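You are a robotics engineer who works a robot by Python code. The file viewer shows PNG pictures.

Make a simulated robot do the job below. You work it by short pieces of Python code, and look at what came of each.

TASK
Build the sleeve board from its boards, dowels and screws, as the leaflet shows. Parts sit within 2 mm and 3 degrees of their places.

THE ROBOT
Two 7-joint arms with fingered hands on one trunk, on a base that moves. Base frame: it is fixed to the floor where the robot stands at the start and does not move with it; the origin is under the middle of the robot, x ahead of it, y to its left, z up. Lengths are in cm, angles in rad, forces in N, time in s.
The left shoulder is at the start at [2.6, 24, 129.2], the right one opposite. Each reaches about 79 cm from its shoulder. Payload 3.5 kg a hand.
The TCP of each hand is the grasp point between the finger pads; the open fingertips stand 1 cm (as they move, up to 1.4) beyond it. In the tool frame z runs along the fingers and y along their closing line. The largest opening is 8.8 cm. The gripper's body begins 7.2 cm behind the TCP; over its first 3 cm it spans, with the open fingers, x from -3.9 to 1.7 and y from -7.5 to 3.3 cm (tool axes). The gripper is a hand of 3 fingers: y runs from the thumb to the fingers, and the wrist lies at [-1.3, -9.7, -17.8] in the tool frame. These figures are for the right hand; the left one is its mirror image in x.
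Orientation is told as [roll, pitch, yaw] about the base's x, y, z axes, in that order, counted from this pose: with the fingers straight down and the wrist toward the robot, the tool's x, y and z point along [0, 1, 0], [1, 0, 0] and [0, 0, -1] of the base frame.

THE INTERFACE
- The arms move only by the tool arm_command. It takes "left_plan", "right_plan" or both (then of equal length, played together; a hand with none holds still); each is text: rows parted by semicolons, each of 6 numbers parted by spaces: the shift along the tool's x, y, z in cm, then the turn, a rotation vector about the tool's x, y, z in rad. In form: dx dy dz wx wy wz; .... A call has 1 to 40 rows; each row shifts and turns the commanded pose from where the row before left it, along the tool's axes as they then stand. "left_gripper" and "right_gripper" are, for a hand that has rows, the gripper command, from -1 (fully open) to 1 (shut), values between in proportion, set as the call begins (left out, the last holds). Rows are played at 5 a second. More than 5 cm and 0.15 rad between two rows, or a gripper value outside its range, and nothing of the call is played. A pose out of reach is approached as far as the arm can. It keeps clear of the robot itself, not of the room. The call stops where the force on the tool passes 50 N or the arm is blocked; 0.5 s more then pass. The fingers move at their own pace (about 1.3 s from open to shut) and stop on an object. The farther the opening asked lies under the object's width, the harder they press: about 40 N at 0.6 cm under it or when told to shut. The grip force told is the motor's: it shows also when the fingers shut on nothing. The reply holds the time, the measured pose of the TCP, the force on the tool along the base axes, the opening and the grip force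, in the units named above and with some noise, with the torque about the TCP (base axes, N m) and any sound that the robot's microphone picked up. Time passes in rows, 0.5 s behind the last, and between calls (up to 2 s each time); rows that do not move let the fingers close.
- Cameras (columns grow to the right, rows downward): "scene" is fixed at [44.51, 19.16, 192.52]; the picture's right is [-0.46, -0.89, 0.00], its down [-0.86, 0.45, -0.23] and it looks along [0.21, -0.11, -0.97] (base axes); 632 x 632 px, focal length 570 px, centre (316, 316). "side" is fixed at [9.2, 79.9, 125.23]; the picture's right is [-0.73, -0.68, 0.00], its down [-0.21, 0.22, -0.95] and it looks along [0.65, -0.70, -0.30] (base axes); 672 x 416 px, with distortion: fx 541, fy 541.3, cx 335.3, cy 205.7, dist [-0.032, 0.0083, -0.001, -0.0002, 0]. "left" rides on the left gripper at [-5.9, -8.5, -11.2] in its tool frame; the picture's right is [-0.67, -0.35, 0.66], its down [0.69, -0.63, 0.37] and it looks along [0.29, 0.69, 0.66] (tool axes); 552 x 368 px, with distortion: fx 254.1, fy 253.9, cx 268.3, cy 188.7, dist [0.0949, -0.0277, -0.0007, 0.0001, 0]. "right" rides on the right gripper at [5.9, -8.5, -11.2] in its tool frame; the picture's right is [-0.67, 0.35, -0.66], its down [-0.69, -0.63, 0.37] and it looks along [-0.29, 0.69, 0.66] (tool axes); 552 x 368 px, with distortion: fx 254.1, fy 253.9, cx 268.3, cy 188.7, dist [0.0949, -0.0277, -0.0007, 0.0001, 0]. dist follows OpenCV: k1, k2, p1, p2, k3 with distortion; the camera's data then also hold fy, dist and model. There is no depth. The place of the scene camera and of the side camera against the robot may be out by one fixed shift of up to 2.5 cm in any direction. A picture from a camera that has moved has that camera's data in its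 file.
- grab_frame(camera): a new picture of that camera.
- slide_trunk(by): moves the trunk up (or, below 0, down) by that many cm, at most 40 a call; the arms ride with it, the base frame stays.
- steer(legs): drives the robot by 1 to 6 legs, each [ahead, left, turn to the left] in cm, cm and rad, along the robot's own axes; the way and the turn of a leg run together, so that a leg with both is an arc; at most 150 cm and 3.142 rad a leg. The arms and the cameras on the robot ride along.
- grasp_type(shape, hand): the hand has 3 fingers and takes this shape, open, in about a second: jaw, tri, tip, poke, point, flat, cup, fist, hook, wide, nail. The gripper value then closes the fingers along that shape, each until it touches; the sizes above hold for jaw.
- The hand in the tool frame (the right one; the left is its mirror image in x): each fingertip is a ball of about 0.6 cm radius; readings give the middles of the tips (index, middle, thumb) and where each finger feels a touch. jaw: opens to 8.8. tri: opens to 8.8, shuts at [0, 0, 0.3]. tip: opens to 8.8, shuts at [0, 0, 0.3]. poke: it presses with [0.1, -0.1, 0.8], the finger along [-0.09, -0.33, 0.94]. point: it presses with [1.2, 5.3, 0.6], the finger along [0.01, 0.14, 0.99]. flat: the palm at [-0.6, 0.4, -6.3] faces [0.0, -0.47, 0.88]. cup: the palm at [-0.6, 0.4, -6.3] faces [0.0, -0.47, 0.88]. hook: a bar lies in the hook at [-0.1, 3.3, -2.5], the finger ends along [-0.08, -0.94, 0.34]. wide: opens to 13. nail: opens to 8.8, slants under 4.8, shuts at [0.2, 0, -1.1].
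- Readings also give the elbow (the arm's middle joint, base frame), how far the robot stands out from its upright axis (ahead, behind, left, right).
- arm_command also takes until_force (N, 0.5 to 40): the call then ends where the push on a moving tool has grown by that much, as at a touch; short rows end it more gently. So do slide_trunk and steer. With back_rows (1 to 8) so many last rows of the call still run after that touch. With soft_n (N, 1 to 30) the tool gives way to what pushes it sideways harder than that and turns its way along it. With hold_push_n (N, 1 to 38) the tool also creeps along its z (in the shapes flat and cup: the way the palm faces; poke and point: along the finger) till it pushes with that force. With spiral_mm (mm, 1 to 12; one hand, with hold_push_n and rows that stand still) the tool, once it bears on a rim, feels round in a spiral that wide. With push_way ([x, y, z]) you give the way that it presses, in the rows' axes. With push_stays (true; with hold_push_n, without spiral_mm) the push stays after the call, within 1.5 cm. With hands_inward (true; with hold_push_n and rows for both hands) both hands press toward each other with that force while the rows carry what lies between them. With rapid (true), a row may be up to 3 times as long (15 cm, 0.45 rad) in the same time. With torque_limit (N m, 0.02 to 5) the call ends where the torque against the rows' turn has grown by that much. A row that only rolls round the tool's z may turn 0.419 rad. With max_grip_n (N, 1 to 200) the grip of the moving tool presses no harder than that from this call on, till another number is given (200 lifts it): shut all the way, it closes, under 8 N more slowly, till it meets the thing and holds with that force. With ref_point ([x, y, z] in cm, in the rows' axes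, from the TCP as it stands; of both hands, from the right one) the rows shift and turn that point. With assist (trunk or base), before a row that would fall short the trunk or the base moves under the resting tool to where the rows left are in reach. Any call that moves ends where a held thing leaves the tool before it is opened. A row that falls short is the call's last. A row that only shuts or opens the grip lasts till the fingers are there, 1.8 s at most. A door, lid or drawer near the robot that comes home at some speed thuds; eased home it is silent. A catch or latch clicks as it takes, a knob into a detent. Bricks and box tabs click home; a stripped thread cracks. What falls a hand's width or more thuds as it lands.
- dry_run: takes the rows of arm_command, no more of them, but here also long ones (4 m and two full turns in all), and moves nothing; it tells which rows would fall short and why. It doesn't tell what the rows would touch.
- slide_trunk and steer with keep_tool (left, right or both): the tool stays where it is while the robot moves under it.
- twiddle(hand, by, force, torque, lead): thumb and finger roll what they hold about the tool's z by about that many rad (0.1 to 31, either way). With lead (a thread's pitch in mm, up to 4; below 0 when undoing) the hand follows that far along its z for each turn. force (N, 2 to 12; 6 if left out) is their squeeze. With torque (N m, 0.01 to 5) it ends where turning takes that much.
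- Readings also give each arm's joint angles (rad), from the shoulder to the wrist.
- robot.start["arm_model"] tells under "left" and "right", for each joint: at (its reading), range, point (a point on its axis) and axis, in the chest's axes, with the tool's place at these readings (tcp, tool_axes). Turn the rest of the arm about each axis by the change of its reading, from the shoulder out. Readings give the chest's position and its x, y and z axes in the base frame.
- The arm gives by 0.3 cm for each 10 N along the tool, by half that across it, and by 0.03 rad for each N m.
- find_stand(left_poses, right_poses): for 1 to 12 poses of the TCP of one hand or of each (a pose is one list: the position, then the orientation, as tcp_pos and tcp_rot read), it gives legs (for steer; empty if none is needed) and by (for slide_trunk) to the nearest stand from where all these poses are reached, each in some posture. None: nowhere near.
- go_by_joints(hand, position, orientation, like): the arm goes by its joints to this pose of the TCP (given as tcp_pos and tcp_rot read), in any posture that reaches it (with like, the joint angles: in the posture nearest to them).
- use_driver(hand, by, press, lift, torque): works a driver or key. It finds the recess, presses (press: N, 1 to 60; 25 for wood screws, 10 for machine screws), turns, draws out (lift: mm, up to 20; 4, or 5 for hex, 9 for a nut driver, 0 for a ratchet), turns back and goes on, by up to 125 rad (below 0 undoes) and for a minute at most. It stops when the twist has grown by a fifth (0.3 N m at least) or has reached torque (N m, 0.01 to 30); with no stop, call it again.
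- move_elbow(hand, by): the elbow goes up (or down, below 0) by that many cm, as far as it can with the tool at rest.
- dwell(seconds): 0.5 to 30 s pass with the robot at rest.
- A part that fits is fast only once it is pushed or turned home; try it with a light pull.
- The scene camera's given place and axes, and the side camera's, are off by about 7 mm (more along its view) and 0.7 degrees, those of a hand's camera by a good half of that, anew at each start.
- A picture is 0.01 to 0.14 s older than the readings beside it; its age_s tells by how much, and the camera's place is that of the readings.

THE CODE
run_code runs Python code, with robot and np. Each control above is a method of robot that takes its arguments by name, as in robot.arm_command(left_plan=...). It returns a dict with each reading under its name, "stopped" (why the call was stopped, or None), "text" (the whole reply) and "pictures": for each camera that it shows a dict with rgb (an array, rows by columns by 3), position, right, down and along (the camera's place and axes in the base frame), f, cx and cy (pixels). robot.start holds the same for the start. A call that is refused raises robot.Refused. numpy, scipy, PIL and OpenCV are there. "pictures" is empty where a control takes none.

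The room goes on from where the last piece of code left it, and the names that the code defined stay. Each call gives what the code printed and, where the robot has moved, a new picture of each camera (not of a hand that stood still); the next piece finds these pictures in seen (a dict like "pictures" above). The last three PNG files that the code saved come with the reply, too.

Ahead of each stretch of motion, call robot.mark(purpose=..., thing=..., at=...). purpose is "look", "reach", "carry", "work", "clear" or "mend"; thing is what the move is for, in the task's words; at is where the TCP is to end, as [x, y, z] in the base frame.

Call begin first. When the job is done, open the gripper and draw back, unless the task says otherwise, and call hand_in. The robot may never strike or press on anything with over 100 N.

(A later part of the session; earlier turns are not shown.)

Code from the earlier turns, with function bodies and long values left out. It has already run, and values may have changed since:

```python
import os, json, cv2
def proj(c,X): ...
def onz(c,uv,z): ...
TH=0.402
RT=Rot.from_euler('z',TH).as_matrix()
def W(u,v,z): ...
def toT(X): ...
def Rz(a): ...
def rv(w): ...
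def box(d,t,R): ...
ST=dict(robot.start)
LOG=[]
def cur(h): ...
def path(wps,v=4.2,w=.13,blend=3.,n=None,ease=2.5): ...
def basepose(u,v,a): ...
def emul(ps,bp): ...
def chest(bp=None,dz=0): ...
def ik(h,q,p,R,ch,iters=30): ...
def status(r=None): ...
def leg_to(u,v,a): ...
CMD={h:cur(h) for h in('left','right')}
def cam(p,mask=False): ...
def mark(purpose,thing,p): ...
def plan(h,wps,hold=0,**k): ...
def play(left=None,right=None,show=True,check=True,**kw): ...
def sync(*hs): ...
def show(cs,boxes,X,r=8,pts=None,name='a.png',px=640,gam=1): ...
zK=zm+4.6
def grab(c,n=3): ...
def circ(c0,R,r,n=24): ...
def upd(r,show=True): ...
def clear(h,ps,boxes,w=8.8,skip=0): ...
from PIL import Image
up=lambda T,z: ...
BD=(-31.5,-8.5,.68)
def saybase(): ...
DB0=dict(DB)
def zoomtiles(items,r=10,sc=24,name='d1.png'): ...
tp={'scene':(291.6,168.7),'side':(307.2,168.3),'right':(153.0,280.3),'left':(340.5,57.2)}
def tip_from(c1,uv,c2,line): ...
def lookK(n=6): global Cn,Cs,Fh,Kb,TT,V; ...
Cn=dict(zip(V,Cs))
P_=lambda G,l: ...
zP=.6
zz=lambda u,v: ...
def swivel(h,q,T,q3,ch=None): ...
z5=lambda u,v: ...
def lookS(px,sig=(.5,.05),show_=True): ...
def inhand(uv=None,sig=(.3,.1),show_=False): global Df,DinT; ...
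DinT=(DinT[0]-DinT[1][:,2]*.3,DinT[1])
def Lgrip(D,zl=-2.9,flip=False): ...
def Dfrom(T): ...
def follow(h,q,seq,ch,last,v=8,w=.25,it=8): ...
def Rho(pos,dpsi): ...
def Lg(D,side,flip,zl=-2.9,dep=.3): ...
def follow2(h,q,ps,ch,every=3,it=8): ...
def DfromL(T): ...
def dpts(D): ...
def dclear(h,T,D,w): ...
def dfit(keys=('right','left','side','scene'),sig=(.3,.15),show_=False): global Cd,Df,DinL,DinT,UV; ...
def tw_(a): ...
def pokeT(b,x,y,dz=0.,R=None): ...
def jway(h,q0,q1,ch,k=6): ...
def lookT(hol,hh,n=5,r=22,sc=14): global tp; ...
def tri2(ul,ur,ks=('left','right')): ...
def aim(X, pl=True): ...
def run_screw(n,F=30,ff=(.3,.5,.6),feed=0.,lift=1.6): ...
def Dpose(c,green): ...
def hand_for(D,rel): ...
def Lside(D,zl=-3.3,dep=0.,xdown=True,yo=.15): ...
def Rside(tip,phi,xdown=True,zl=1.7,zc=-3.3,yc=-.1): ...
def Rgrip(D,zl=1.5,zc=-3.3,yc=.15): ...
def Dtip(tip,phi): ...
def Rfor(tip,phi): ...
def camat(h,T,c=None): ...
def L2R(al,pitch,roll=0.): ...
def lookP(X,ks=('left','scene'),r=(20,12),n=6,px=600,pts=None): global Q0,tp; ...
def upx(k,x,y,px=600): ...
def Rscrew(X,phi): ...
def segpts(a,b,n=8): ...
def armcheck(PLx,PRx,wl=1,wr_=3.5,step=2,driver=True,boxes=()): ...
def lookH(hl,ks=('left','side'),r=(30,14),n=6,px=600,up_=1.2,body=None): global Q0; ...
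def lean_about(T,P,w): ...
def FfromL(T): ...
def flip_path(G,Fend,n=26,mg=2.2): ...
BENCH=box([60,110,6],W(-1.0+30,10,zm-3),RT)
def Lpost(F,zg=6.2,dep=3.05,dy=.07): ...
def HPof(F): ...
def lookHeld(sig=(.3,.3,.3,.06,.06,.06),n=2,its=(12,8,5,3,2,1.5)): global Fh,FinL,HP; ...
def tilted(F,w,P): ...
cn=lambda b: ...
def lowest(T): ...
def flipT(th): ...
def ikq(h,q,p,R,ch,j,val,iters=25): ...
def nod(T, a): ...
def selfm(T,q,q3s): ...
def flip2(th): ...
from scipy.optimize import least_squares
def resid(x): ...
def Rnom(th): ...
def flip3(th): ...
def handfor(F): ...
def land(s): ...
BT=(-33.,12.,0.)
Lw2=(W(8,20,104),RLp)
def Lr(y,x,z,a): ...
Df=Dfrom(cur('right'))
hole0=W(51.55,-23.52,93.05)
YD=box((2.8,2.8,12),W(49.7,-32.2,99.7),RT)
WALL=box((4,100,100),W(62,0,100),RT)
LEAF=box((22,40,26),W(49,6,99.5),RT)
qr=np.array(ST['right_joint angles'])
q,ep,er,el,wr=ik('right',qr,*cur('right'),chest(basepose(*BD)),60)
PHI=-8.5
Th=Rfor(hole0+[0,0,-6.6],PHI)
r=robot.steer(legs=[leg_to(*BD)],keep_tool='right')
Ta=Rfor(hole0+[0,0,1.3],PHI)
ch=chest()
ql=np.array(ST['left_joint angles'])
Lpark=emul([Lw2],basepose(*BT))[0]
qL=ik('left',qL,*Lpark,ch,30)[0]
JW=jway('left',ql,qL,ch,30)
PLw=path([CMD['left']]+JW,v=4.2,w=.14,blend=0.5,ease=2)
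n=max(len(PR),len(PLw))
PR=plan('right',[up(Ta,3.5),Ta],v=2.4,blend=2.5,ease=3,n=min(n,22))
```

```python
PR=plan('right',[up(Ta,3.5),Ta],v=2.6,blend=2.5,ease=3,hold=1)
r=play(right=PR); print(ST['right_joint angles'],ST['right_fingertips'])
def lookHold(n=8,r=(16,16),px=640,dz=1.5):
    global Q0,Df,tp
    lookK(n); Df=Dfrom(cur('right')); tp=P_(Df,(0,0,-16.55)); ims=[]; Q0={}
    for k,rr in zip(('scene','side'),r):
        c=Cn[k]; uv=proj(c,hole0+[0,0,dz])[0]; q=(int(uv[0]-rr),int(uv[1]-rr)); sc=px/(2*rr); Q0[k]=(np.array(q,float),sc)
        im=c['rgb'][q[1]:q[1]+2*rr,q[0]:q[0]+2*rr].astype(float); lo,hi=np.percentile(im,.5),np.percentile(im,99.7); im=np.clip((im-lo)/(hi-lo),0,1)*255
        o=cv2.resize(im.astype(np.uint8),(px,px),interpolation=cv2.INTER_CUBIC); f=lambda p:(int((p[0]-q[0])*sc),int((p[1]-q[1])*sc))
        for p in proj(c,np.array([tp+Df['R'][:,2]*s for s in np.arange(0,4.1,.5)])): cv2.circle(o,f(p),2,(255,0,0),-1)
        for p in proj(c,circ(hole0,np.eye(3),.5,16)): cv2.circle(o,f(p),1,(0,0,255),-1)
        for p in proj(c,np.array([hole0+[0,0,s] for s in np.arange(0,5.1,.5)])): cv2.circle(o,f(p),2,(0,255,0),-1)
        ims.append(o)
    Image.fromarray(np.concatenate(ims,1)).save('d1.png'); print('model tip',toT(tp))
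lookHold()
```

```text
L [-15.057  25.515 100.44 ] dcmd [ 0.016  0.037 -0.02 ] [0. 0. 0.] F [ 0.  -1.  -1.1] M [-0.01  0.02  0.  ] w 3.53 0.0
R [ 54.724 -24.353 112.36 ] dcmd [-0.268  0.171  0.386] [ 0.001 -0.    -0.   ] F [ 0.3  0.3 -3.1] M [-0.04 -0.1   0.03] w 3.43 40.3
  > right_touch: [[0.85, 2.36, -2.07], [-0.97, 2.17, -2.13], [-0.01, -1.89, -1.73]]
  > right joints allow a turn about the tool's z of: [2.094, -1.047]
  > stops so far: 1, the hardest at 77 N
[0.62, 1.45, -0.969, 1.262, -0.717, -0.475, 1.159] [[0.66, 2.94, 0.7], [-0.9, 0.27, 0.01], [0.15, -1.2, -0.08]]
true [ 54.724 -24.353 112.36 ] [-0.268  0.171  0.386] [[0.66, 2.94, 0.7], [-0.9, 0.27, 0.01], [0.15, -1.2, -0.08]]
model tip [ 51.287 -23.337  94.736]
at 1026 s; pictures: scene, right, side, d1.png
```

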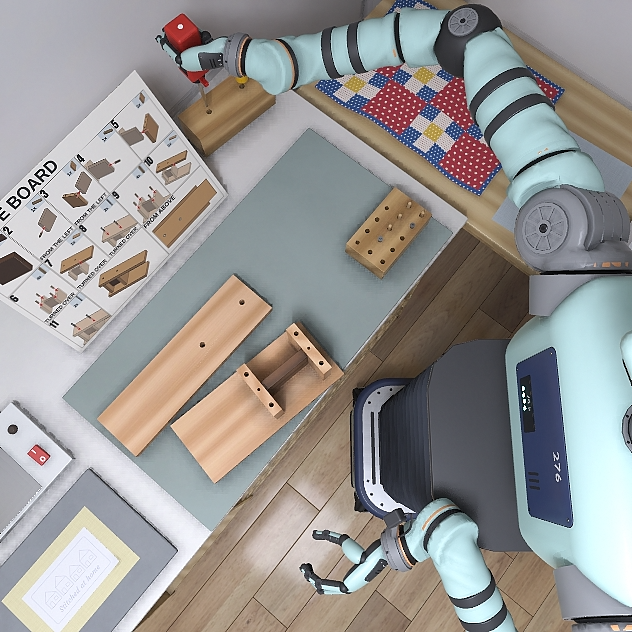

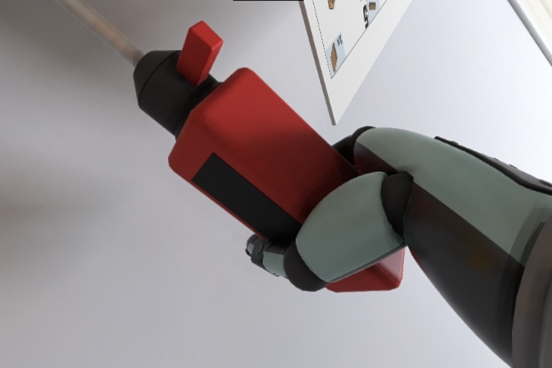

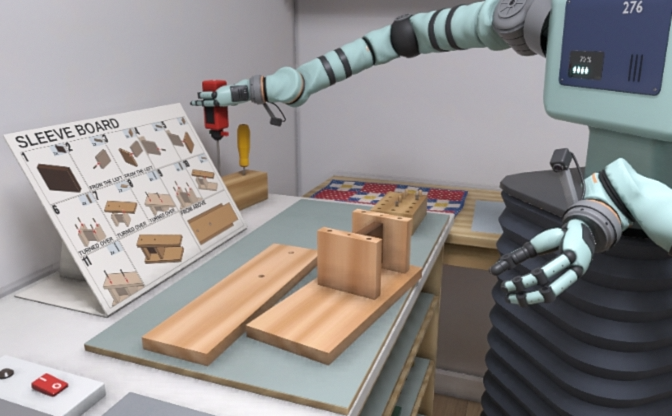

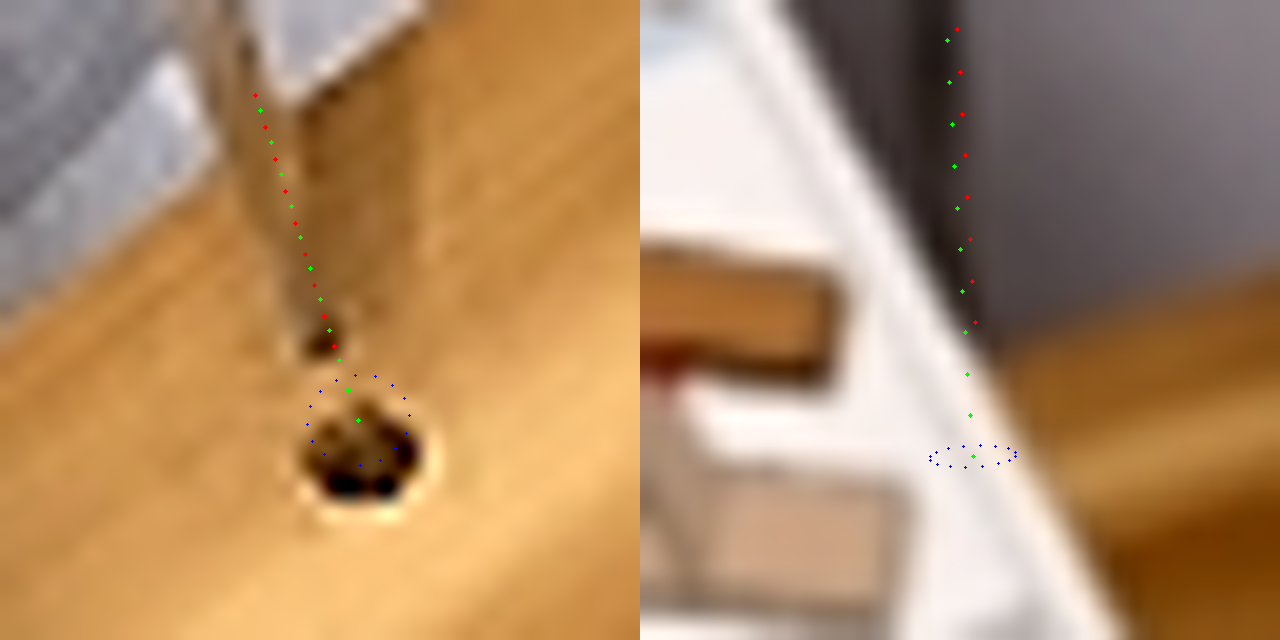

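```python
Y,e=tri2((163+630/8,65+172/8),(175+(1277-726)/8,136+300/8),('scene','side')); print('yellow hole',toT(Y),e)
hh=onz(Cn['scene'],upx('scene',362,455,640),Y[2])[0]; print('hole',toT(hh))
tipm=tip_from(Cn['scene'],upx('scene',323,352,640),Cn['side'],[upx('side',940,50,640),upx('side',955,250,640)]); print('tip',toT(tipm),'model',toT(tp))
upm=tip_from(Cn['scene'],upx('scene',222,40,640),Cn['side'],[upx('side',940,50,640),upx('side',955,250,640)]); print('up',toT(upm))
dfit(keys=('right','side','scene')); print(toT(P_(Df,(0,0,-16.55))))
```

```text
yellow hole [ 49.769 -31.417  93.393] 0.026444927130623037
hole [ 51.067 -23.127  93.393]
tip [ 51.478 -23.321  94.49 ] model [ 51.287 -23.337  94.736]
up [ 51.569 -23.357  99.297]
   right tips on driver [[4.57, 2.39, 0.45], [3.71, -0.25, 1.97], [3.32, -1.64, 0.87]] in tool [[0.66, 2.94, 0.7], [-0.9, 0.27, 0.01], [0.15, -1.2, -0.08]]
   driver [ 51.342 -23.248 111.228] yaw -0.157 axis [-0.006  0.031  1.   ]
[ 51.443 -23.757  94.686]
at 1026 s; pictures: none, as the robot has not moved
```

```python
zoomtiles([(Cn['scene'],(228,112),None),(Cn['side'],(245,185),None)],r=56,sc=7)
```

```text
(172, 56) (189, 129)
at 1026 s; pictures: d1.png
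```

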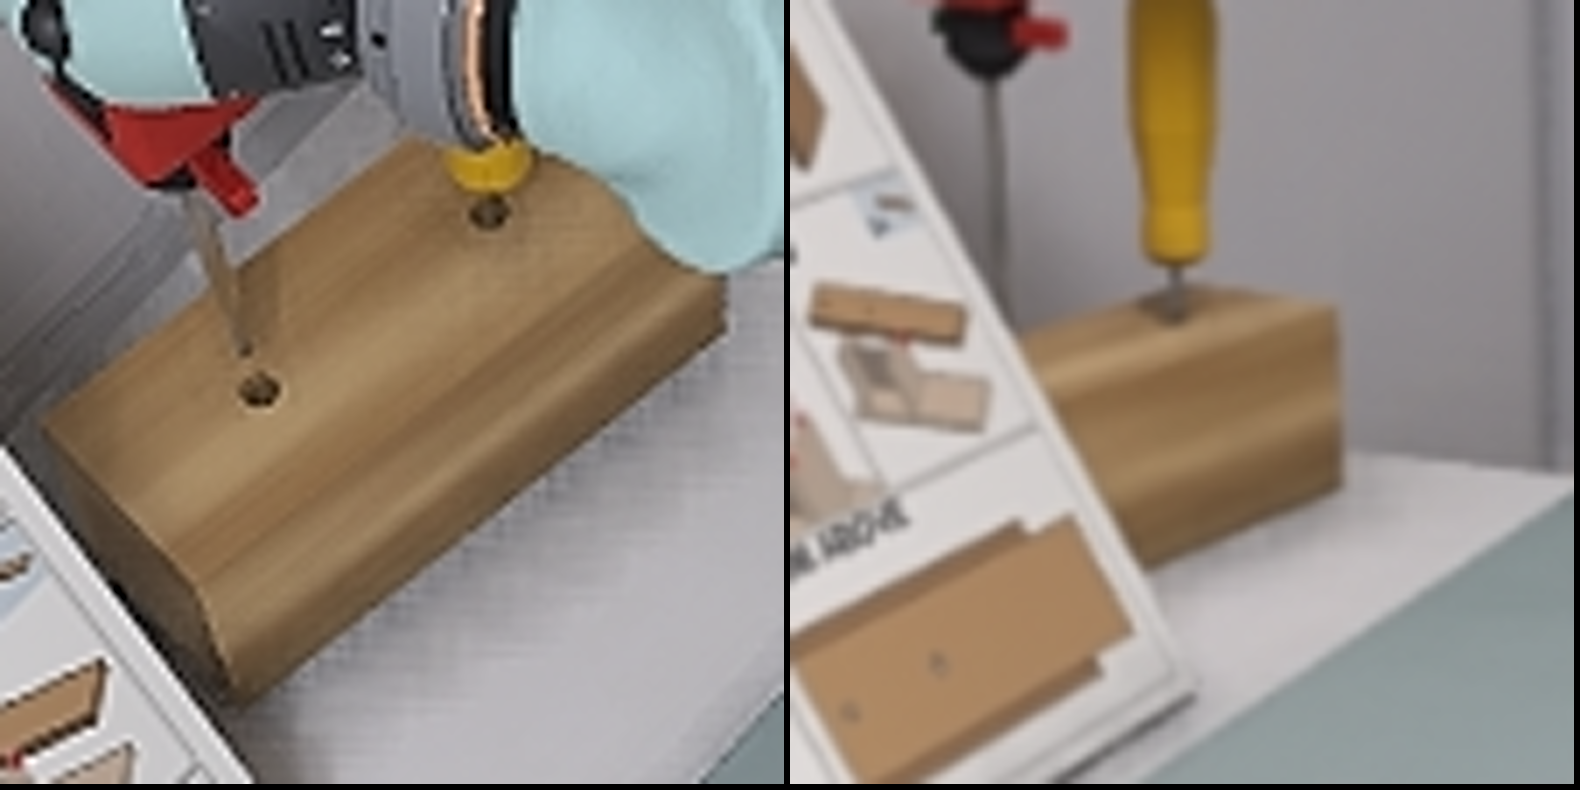

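```python
sp=lambda x,y:np.array([172+x/7,56+y/7]); dp=lambda x,y:np.array([189+(x-790)/7,129+y/7])
ob=[('scene',(-1,1,1),sp(192,575)),('scene',(-1,1,-1),sp(238,712)),('scene',(1,1,1),sp(42,420)),('scene',(1,-1,1),sp(412,138)),('scene',(-1,-1,-1),sp(727,325)),('side',(-1,-1,1),dp(1337,305)),('side',(-1,-1,-1),dp(1342,487)),('side',(1,-1,1),dp(1205,285))]
def rs(x):
    b=box(x[4:7],W(*x[:3]),RT@Rz(x[3])); return np.concatenate([proj(Cn[c],P_(b,np.array(s_)*x[4:7]/2))[0]-p for c,s_,p in ob])
s=least_squares(rs,[50,-27,90,-.15,8,16,7]); print(s.x,np.round(s.fun,1),'top',s.x[2]+s.x[6]/2)
HB=box(s.x[4:7],W(*s.x[:3]),RT@Rz(s.x[3])); zt=s.x[2]+s.x[6]/2
for p in (sp(260,390),sp(490,213)): X=onz(Cn['scene'],p,zt)[0]; print(toT(X),(X-HB['t'])@HB['R'])
```

```text
[ 50.049 -26.002  90.568  -0.168   7.202  16.499   5.65 ] [ 1.9  3.8  0.8 -1.   0.3  1.  12.5 -7.3 -6.9  6.5 -2.6  0.6 -2.4 -3.5 -6.5  0. ] top 93.3928727899723
[ 51.066 -23.138  93.393] [0.524 2.994 2.825]
[ 49.754 -31.457  93.393] [ 0.622 -5.428  2.825]
at 1026 s; pictures: none, as the robot has not moved
```

```python
ob=[o for i,o in enumerate(ob) if i!=3]
s=least_squares(rs,[50,-27,90,-.15,8,16,7]); print(s.x,np.round(s.fun,1),'top',s.x[2]+s.x[6]/2)
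HB=box(s.x[4:7],W(*s.x[:3]),RT@Rz(s.x[3])); zt=s.x[2]+s.x[6]/2
for p in (sp(260,390),sp(490,213)): X=onz(Cn['scene'],p,zt)[0]; print(toT(X),(X-HB['t'])@HB['R'],proj(Cn['side'],X)[0],dp(1170,310))
show([Cn['scene'],Cn['side']],[HB],HB['t'],r=12,px=700)
```

```text
[ 50.631 -27.661  89.3    -0.164   6.425  19.101   7.087] [-0.4  0.4 -0.1 -0.9  0.5  0.4  0.2  0.1  0.3 -0.3  0.5  0.5 -1.  -0.4] top 92.84385531595662
[ 51.381 -23.342  92.844] [0.035 4.384 3.544] [220.926 182.914] [243.286 173.286]
[ 50.062 -31.707  92.844] [ 0.1   -4.085  3.544] [243.462 175.276] [243.286 173.286]
at 1026 s; pictures: a.png
```

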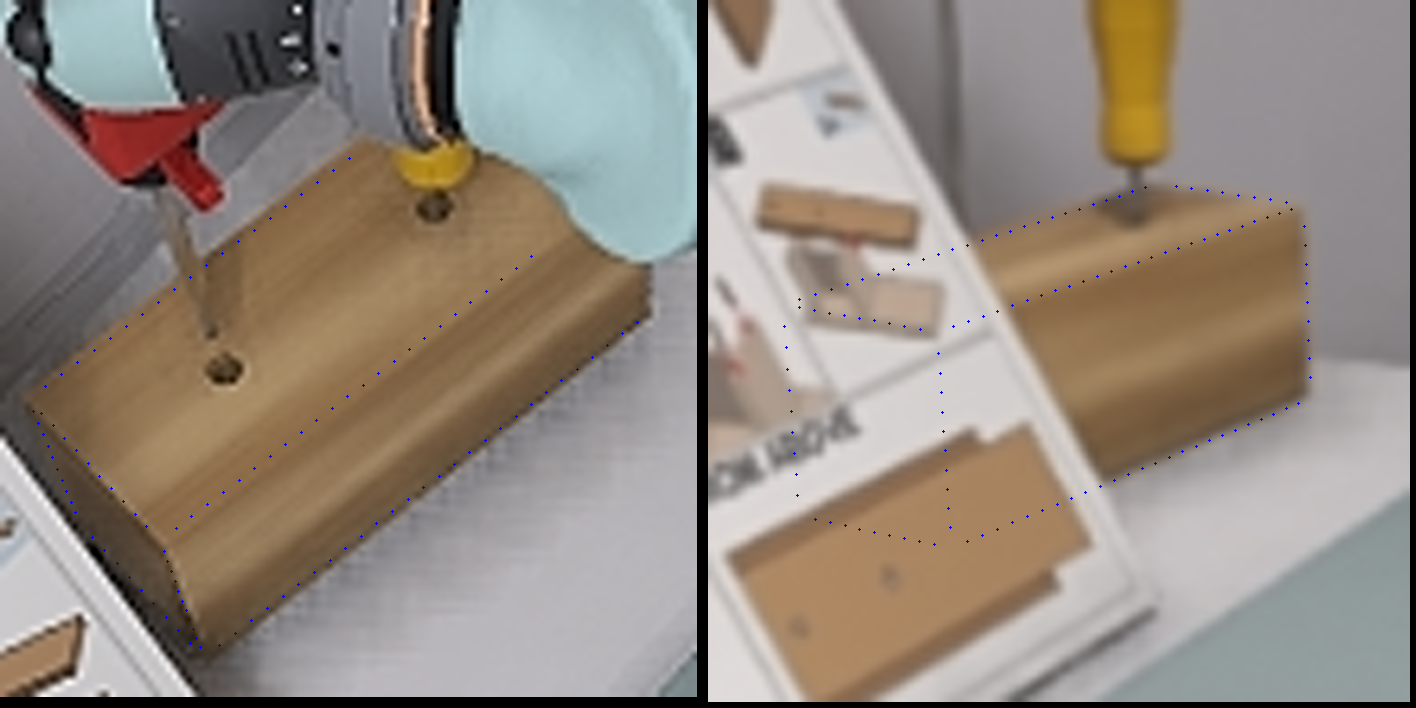

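```python
hole0=W(51.36,-23.33,92.87); p0=CMD['right']; P=(p0[0]+RT@[-.12,0,0],p0[1])
PR=[up(P,-z) for z in [.5,1.,1.4,1.8,2.2,2.7,3.2,3.7,4.2,4.7,5.2,5.7,6.2,6.7,7.2,7.6,7.9,8.2,8.45,8.7]]
r=play(right=PR,until_force=4); print(ST['right_fingertips'])
lookHold()
```

```text
STOPPED: stopped in row 11 (right hand): the force on the tool changed by as much as was asked; the commanded pose now lies on the row's line, as far along as the tool got
L [-15.056  25.493 100.44 ] dcmd [ 0.017  0.014 -0.02 ] [0. 0. 0.] F [-0.2 -0.5  0.8] M [-0.03  0.01  0.  ] w 3.53 0.0
R [ 54.519 -24.504 107.92 ] dcmd [-0.353  0.02   4.646] [-0.006  0.004  0.003] F [-0.1 -1.   0.4] M [-0.06  0.11  0.02] w 3.44 40.0
  > right_touch: [[0.61, 2.24, -2.13], [-1.13, 2.26, -2.14], [0.07, -1.89, -1.73]]
  > right joints allow a turn about the tool's z of: [1.745, -1.047]
  > stops so far: 1, the hardest at 77 N
  > stopped in row 11 (right hand): the force on the tool changed by as much as was asked; the commanded pose now lies on the row's line, as far along as the tool got
[[0.46, 2.85, 0.7], [-1.01, 0.31, -0.12], [0.15, -1.2, -0.08]]
true [ 54.519 -24.504 107.92 ] [-0.353  0.02   4.646] [[0.46, 2.85, 0.7], [-1.01, 0.31, -0.12], [0.15, -1.2, -0.08]]
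model tip [ 51.102 -24.153  90.274]
at 1029 s; pictures: scene, right, side, d1.png
```

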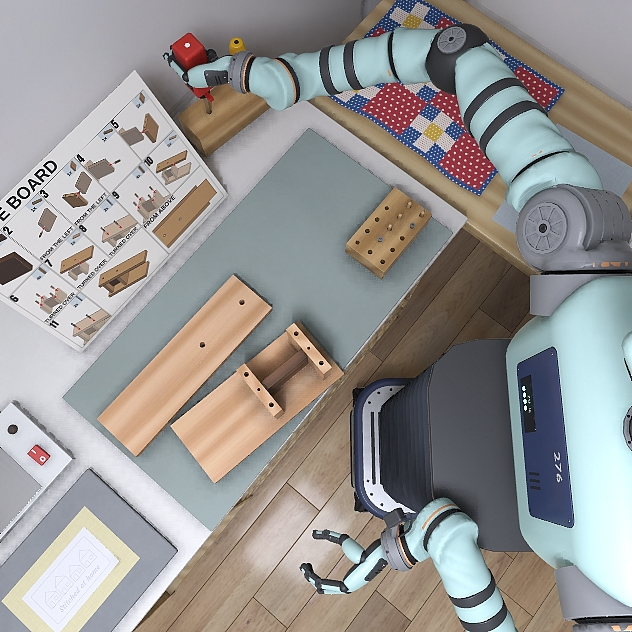

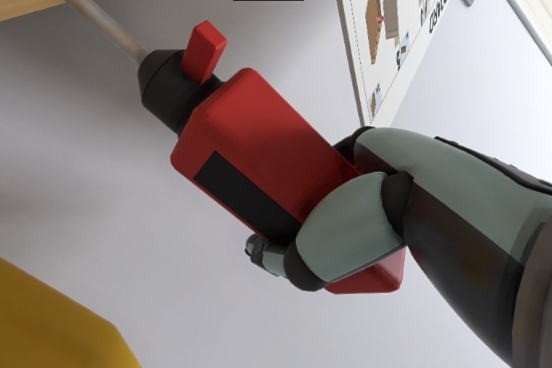

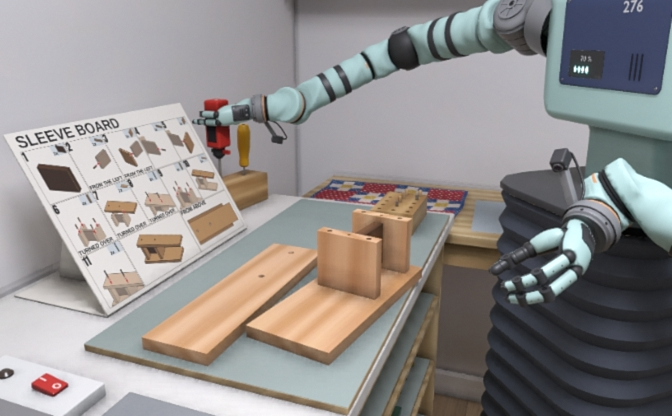

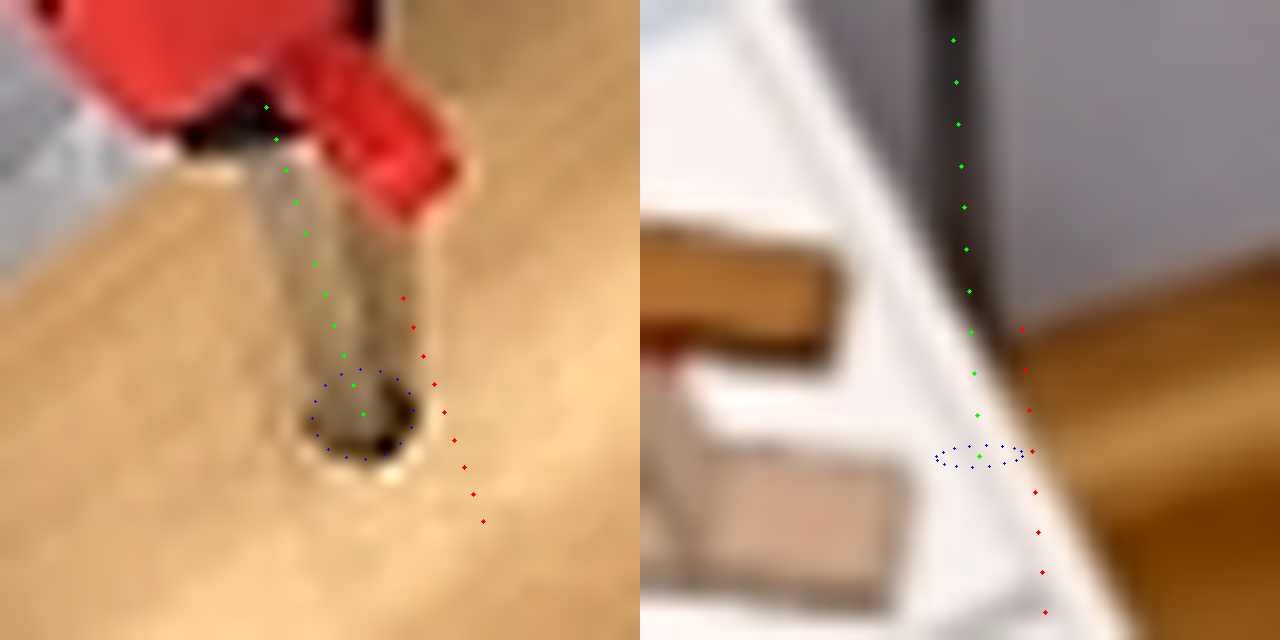

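```python
print(r['text'][:1500])
cR=cam(grab('right',4)); cS=Cn['side']; cC=Cn['scene']
zoomtiles([(cC,(215,70),None),(cS,(235,135),None)],r=60,sc=6)
print(toT(DB0['t']),DB0['d'])
```

```text
clock: 1029.3
left_tcp_pos: [32.37, 26.27, 100.44]
left_tcp_rot: [-1.125, 0.025, 2.328]
left_contact_force: [0.0, -0.5, 0.8]
left_ft_torque: [-0.03, 0.0, 0.0]
left_grip_width: 3.53
left_gripper_force: 0.0
left_shape: jaw
left_fingertips: [[-0.43, 2.47, 0.36], [0.91, 2.46, 0.29], [0.0, -2.48, 0.29]]
left_joint angles: [-0.021, 0.545, -0.96, 2.354, 1.599, 1.934, -1.19]
left_elbow: [-1.53, 7.96, 101.7]
right_tcp_pos: [115.96, 7.48, 107.92]
right_tcp_rot: [-1.472, -0.005, 1.688]
right_contact_force: [0.3, -1.0, 0.4]
right_ft_torque: [-0.1, 0.08, 0.02]
right_grip_width: 3.44
right_gripper_force: 40.0
right_shape: jaw
right_fingertips: [[0.46, 2.85, 0.7], [-1.01, 0.31, -0.12], [0.15, -1.2, -0.08]]
right_touch: [[0.61, 2.24, -2.13], [-1.13, 2.26, -2.14], [0.07, -1.89, -1.73]]
right_joint angles: [0.578, 1.356, -0.963, 1.173, -0.871, -0.497, 1.278]
right_elbow: [82.92, -24.05, 123.62]
right joints allow a turn about the tool's z of: [1.745, -1.047]
trunk travel left (down, up): [-36.3, 9.2]
robot x, y, heading: [30.78, -11.5, 1.085]
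stands out: [60.2, 25.8, 44.7, 68.0]
chest position: [29.96, -13.35, 128.86]
chest axes: [[0.4679, 0.8835, -0.0246], [-0.8837, 0.468, 0.0015], [0.0128, 0.021, 0.9997]]
stops so far: 1, the hardest at 77 N
stopped in row 11 (right hand): the force on the tool changed by as much as was asked; the commanded pose now lies on the row's line, as far along as the tool got
(155, 10) (175, 75) [ 51.614 -23.628 103.027] [ 4.114  4.103 10.767]
at 1029 s; pictures: d1.png
```

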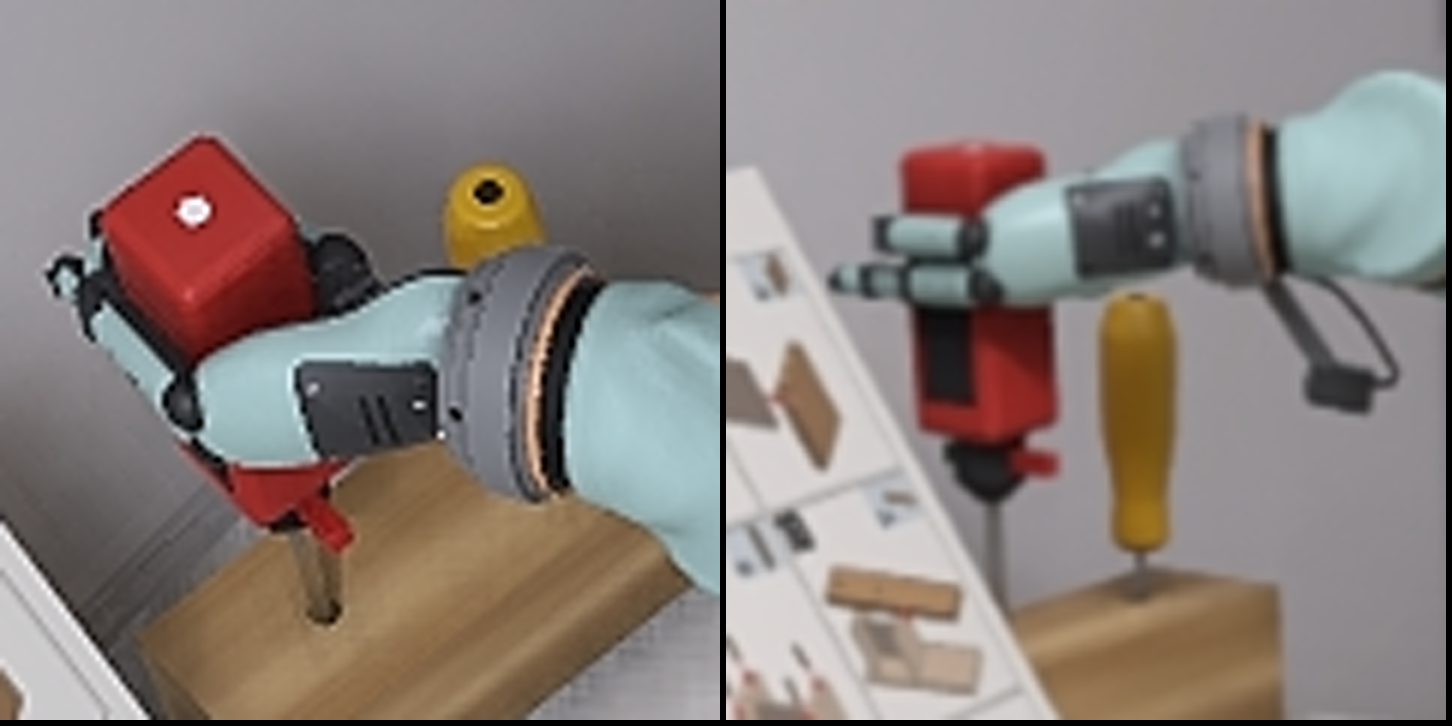

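```python
st=robot.start['pictures']
zoomtiles([(dict(cC,rgb=st['scene']['rgb']),(215,70),None),(dict(cS,rgb=st['side']['rgb']),(235,135),None)],r=60,sc=6)
for i in range(229,237):
    l=LOG[i]; print(i,l['clock'],l['right_shape'],np.round(toT(np.array(l['right_tcp_pos'])),2),np.round(np.array(l['right_contact_force'])@RT,1),np.round(np.array(l['right_ft_torque'])@RT,2),l['right_grip_width'],l['stopped'])
```

```text
(155, 10) (175, 75) 229 545.2 jaw [ 31.   -21.97 113.03] [ 0.3  0.2 -0.9] [-0.02 -0.04  0.02] 7.82 None
230 551.0 jaw [ 31.04 -22.53 113.03] [-1. -0.  0.] [ 0.01  0.01 -0.01] 8.62 None
231 554.0 jaw [ 51.43 -23.44 111.13] [ 0.2 -0.1  0.9] [-0.01  0.02  0.  ] 6.55 None
232 555.6 jaw [ 51.64 -23.71 104.01] [ 0.3  0.2 -0.2] [-0.01  0.02 -0.03] 6.55 None
233 557.7 jaw [ 51.62 -23.68 104.03] [-1.1  0.2 -0.2] [ 0.06 -0.02  0.01] 2.55 None
234 561.0 jaw [ 28.94 -22.16 116.19] [ 0.4 -0.2 -3.2] [0.02 0.03 0.02] 2.53 None
235 566.3 jaw [ 29.01 -22.45 116.15] [ 0.2 -0.1 -3.8] [-0.02 -0.04 -0.03] 2.47 None
236 569.3 jaw [ 12.2  -29.6  111.09] [-0.6 -0.8 -2.5] [-0.01  0.    0.01] 2.47 None
at 1029 s; pictures: d1.png
```

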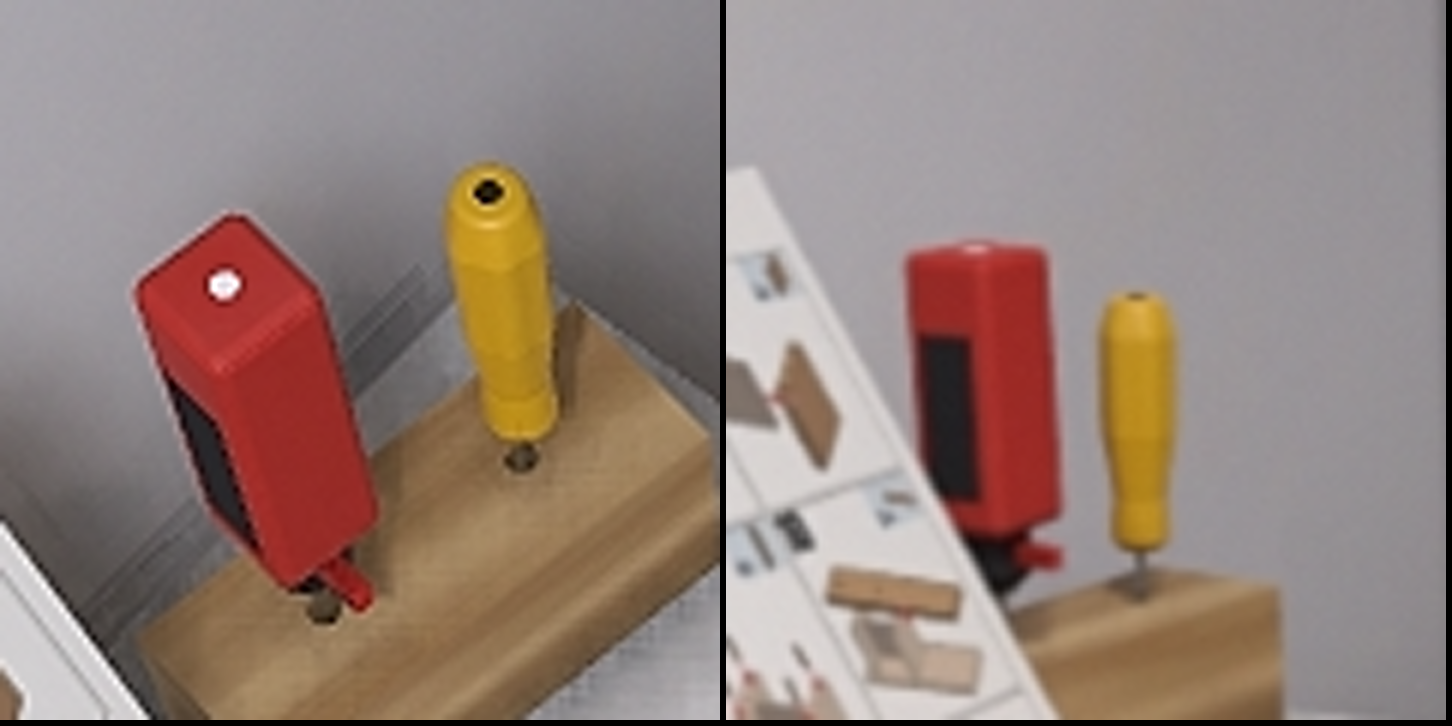

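```python
p0=cur('right'); CMD['right']=(p0[0]+RT@[.2,-.02,-.15]*0,p0[1]); p0=CMD['right']
P=(p0[0]+RT@[-.1,-.12,0],p0[1])
PR=[up(P,-z) for z in [0,.2,.5,.9,1.3,1.7,2.1,2.5,2.9,3.2,3.5,3.75,4.,4.2]]
r=play(right=PR,until_force=7); print(ST['right_fingertips'])
```

```text
STOPPED: stopped in row 5 (right hand): the force on the tool changed by as much as was asked; the commanded pose now lies on the row's line, as far along as the tool got
L [-15.076  25.523 100.45 ] dcmd [-0.003  0.045 -0.01 ] [0. 0. 0.] F [-0.6  0.4  0. ] M [ 0.03 -0.01 -0.01] w 3.53 0.2
R [ 54.56  -24.587 107.8  ] dcmd [0.141 0.037 4.08 ] [ 0.    -0.002 -0.001] F [-0.1 -0.6 -2.6] M [-0.07 -0.1  -0.02] w 3.46 40.0
  > right_touch: [[0.55, 2.27, -2.1], [-1.12, 2.2, -2.07], [0.21, -1.96, -1.64]]
  > right joints allow a turn about the tool's z of: [1.745, -1.047]
  > stops so far: 1, the hardest at 77 N
  > stopped in row 5 (right hand): the force on the tool changed by as much as was asked; the commanded pose now lies on the row's line, as far along as the tool got
[[0.46, 2.85, 0.7], [-1.01, 0.31, -0.12], [0.15, -1.2, -0.08]]
at 1031 s; pictures: scene, side
```

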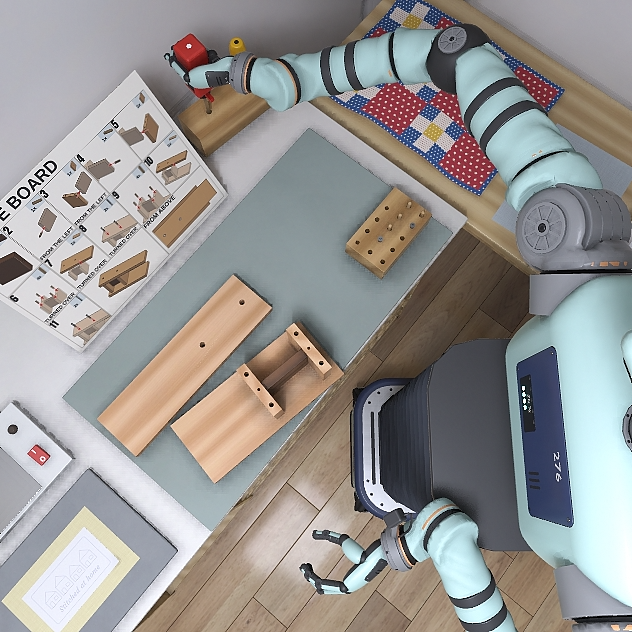

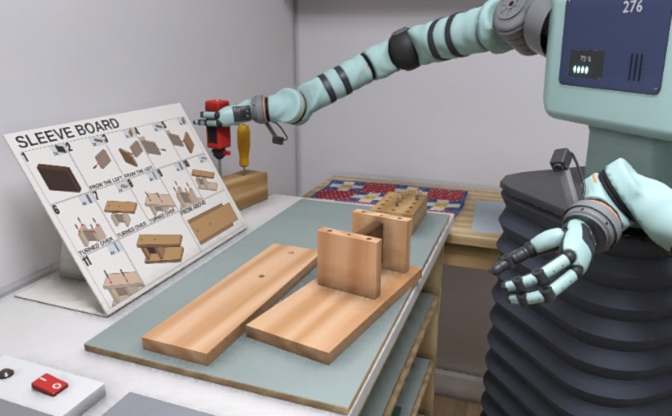

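```python
cR=cam(grab('right',8)); im=cR['rgb'][0:110,20:240].astype(float); im=np.clip((im-im.min())/(im.max()-im.min()),0,1)**.8*255
Image.fromarray(cv2.resize(im.astype(np.uint8),None,fx=6,fy=6,interpolation=cv2.INTER_CUBIC)).save('a.png')
lookHold(n=12,r=(12,20),dz=1.)
print(proj(cR,hole0))
```

```text
true [ 54.56  -24.587 107.8  ] [0.141 0.037 4.08 ] [[0.46, 2.85, 0.7], [-1.01, 0.31, -0.12], [0.15, -1.2, -0.08]]
model tip [ 51.182 -24.225  90.147]
[[  8.017 -74.019]]
at 1031 s; pictures: a.png, d1.png
```

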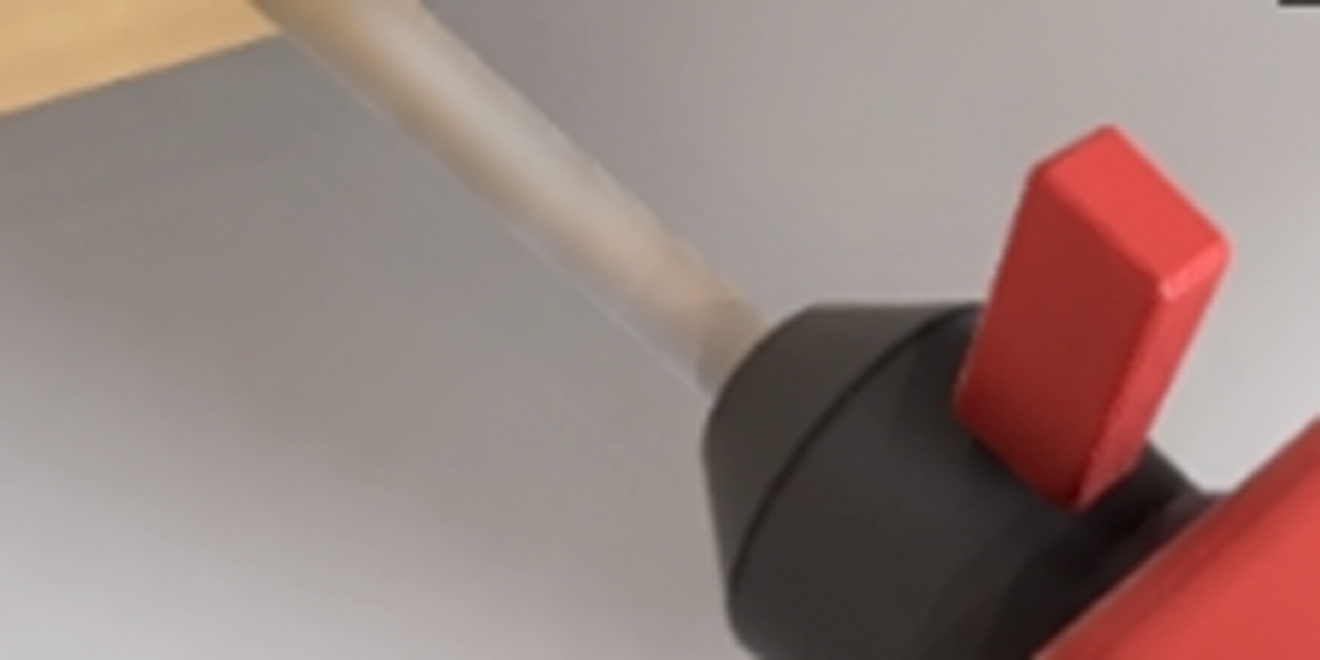

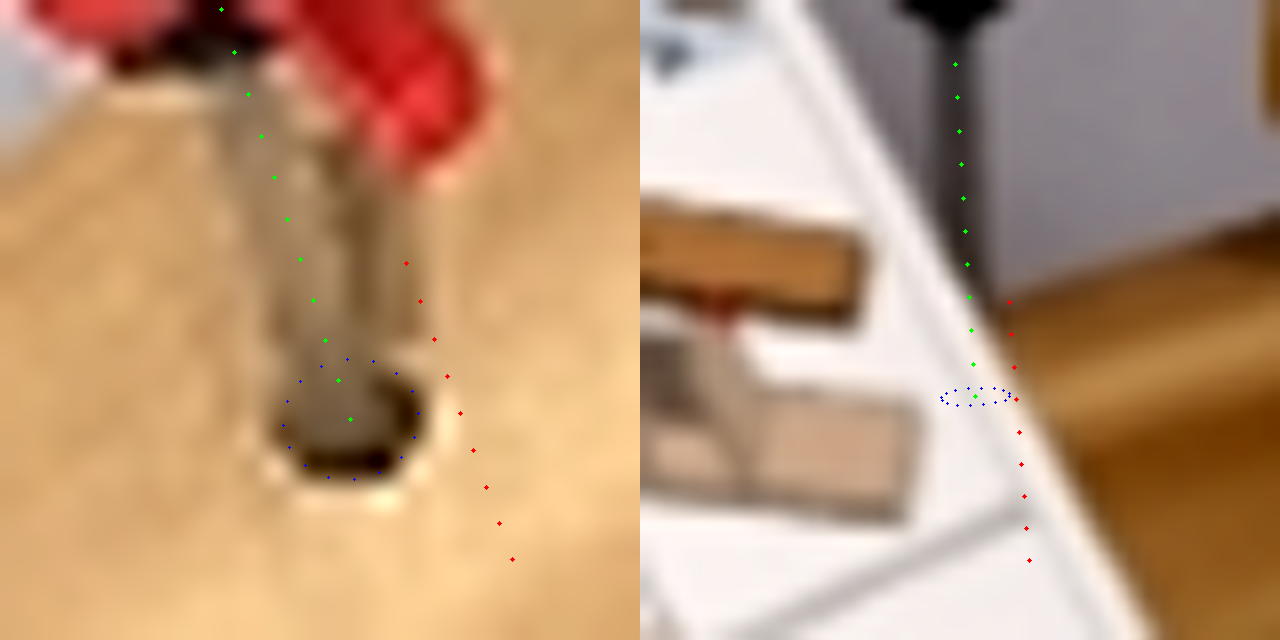

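```python
sync('right'); p0=CMD['right']
P=(p0[0]+RT@[-.16,-.09,0],p0[1])
PR=[up(P,-z) for z in [-.05,0,.25,.55,.9,1.3,1.7,2.1,2.5,2.9,3.2,3.5,3.75,4.,4.2]]
r=play(right=PR,until_force=6); print(ST['right_fingertips'])
```

```text
STOPPED: stopped in row 12 (right hand): the force on the tool changed by as much as was asked; the commanded pose now lies on the row's line, as far along as the tool got
L [-14.845  25.632 100.36 ] dcmd [ 0.228  0.153 -0.1  ] [-0.001  0.003 -0.   ] F [-0.3 -0.3 -0.2] M [-0.01  0.01  0.01] w 3.53 0.1
R [ 54.464 -24.709 104.83 ] dcmd [ 0.064 -0.032  1.23 ] [ 0.011 -0.    -0.005] F [ 0.4  0.8 -5.5] M [ 0.14 -0.23 -0.06] w 3.46 39.9
  > right_touch: [[0.73, 2.33, -2.12], [-0.99, 2.21, -2.13], [-0.05, -1.73, -1.73]]
  > right joints allow a turn about the tool's z of: [1.396, -1.222]
  > stops so far: 1, the hardest at 77 N
  > stopped in row 12 (right hand): the force on the tool changed by as much as was asked; the commanded pose now lies on the row's line, as far along as the tool got
[[0.73, 2.99, 0.71], [-0.96, 0.27, -0.04], [0.05, -1.24, -0.11]]
at 1034 s; pictures: scene, right, side
```

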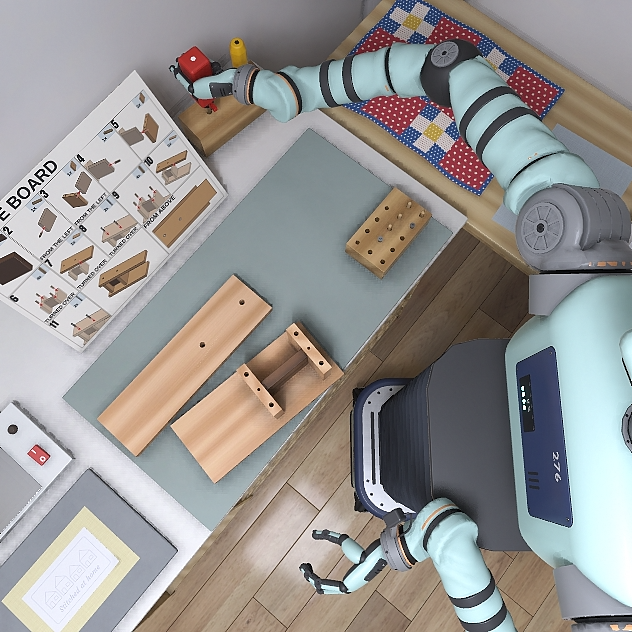

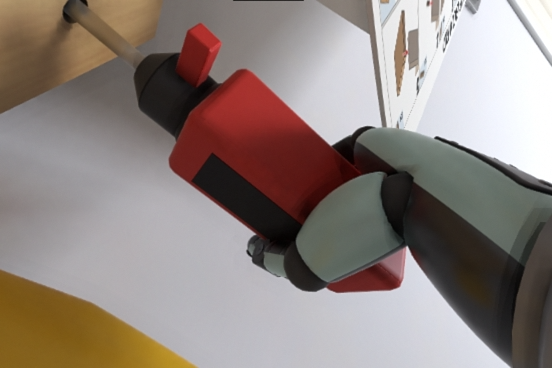

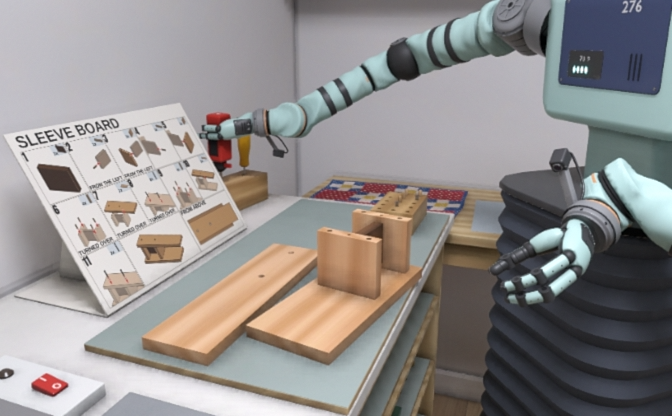

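```python
sync('right'); p0=CMD['right']; c0=hole0-[0,0,1.5]
def rotabout(T,w,c): M=rv(RT@np.array(w,float)); return c+M@(T[0]-c),M@T[1]
P=rotabout(p0,(.022,0,0),c0)
PR=[rotabout(p0,(.012,0,0),c0)]+[up(P,-z) for z in [.1,.35,.6,.8,1.,1.2,1.4]]
r=play(right=PR,until_force=8); print(ST['right_fingertips'])
Df=Dfrom(cur('right')); dfit(keys=('right','side','scene'))
```

```text
STOPPED: stopped in row 8 (right hand): the force on the tool changed by as much as was asked; the commanded pose now lies on the row's line, as far along as the tool got
L [-14.863  25.639 100.36 ] dcmd [ 0.21   0.161 -0.1  ] [-0.001  0.003 -0.   ] F [0.7 0.  1. ] M [ 0.04  0.03 -0.04] w 3.53 0.0
R [ 54.437 -24.926 104.21 ] dcmd [-0.027  0.079  0.814] [0.004 0.002 0.   ] F [ 1.6  0.5 -1.2] M [ 0.   -0.08 -0.04] w 3.46 40.2
  > right_touch: [[0.75, 2.3, -2.11], [-1.05, 2.14, -2.05], [-0.04, -1.79, -1.72]]
  > right joints allow a turn about the tool's z of: [1.396, -1.222]
  > stops so far: 1, the hardest at 77 N
  > stopped in row 8 (right hand): the force on the tool changed by as much as was asked; the commanded pose now lies on the row's line, as far along as the tool got
[[0.67, 2.86, 0.76], [-0.97, 0.33, -0.04], [0.05, -1.24, -0.11]]
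   right tips on driver [[4.58, 2.36, 0.32], [3.7, -0.14, 1.96], [3.32, -1.64, 0.9]] in tool [[0.67, 2.86, 0.76], [-0.97, 0.33, -0.04], [0.05, -1.24, -0.11]]
   driver [ 51.085 -23.738 103.118] yaw -0.175 axis [-0.021  0.002  1.   ]
at 1036 s; pictures: scene, right, side
```

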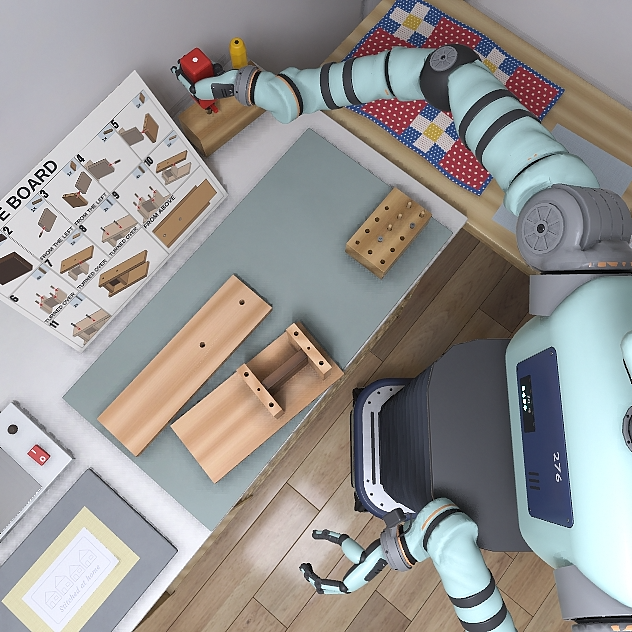

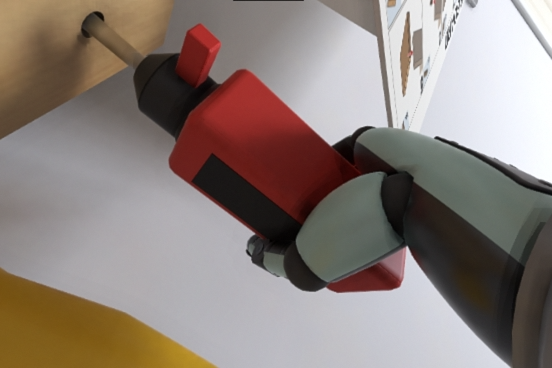

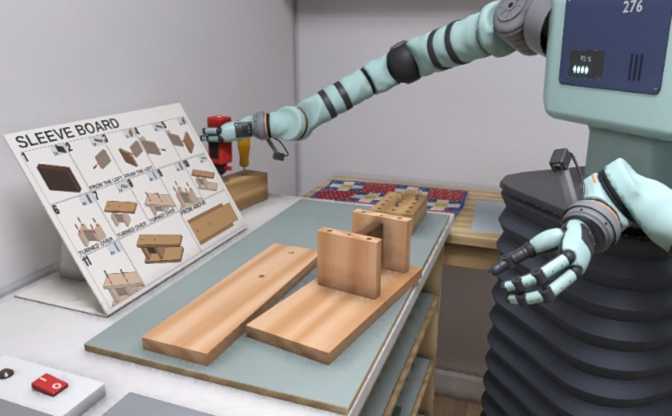

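```python
sync(); Tpark=CMD['right']; Dpark=dict(Df); DinT_park=DinT
zP=zK+.6 if zP<10 else zP
print('zP',zP,zK)
```

```text
zP 92.31347608714867 91.71347608714868
at 1036 s; pictures: none, as the robot has not moved
```

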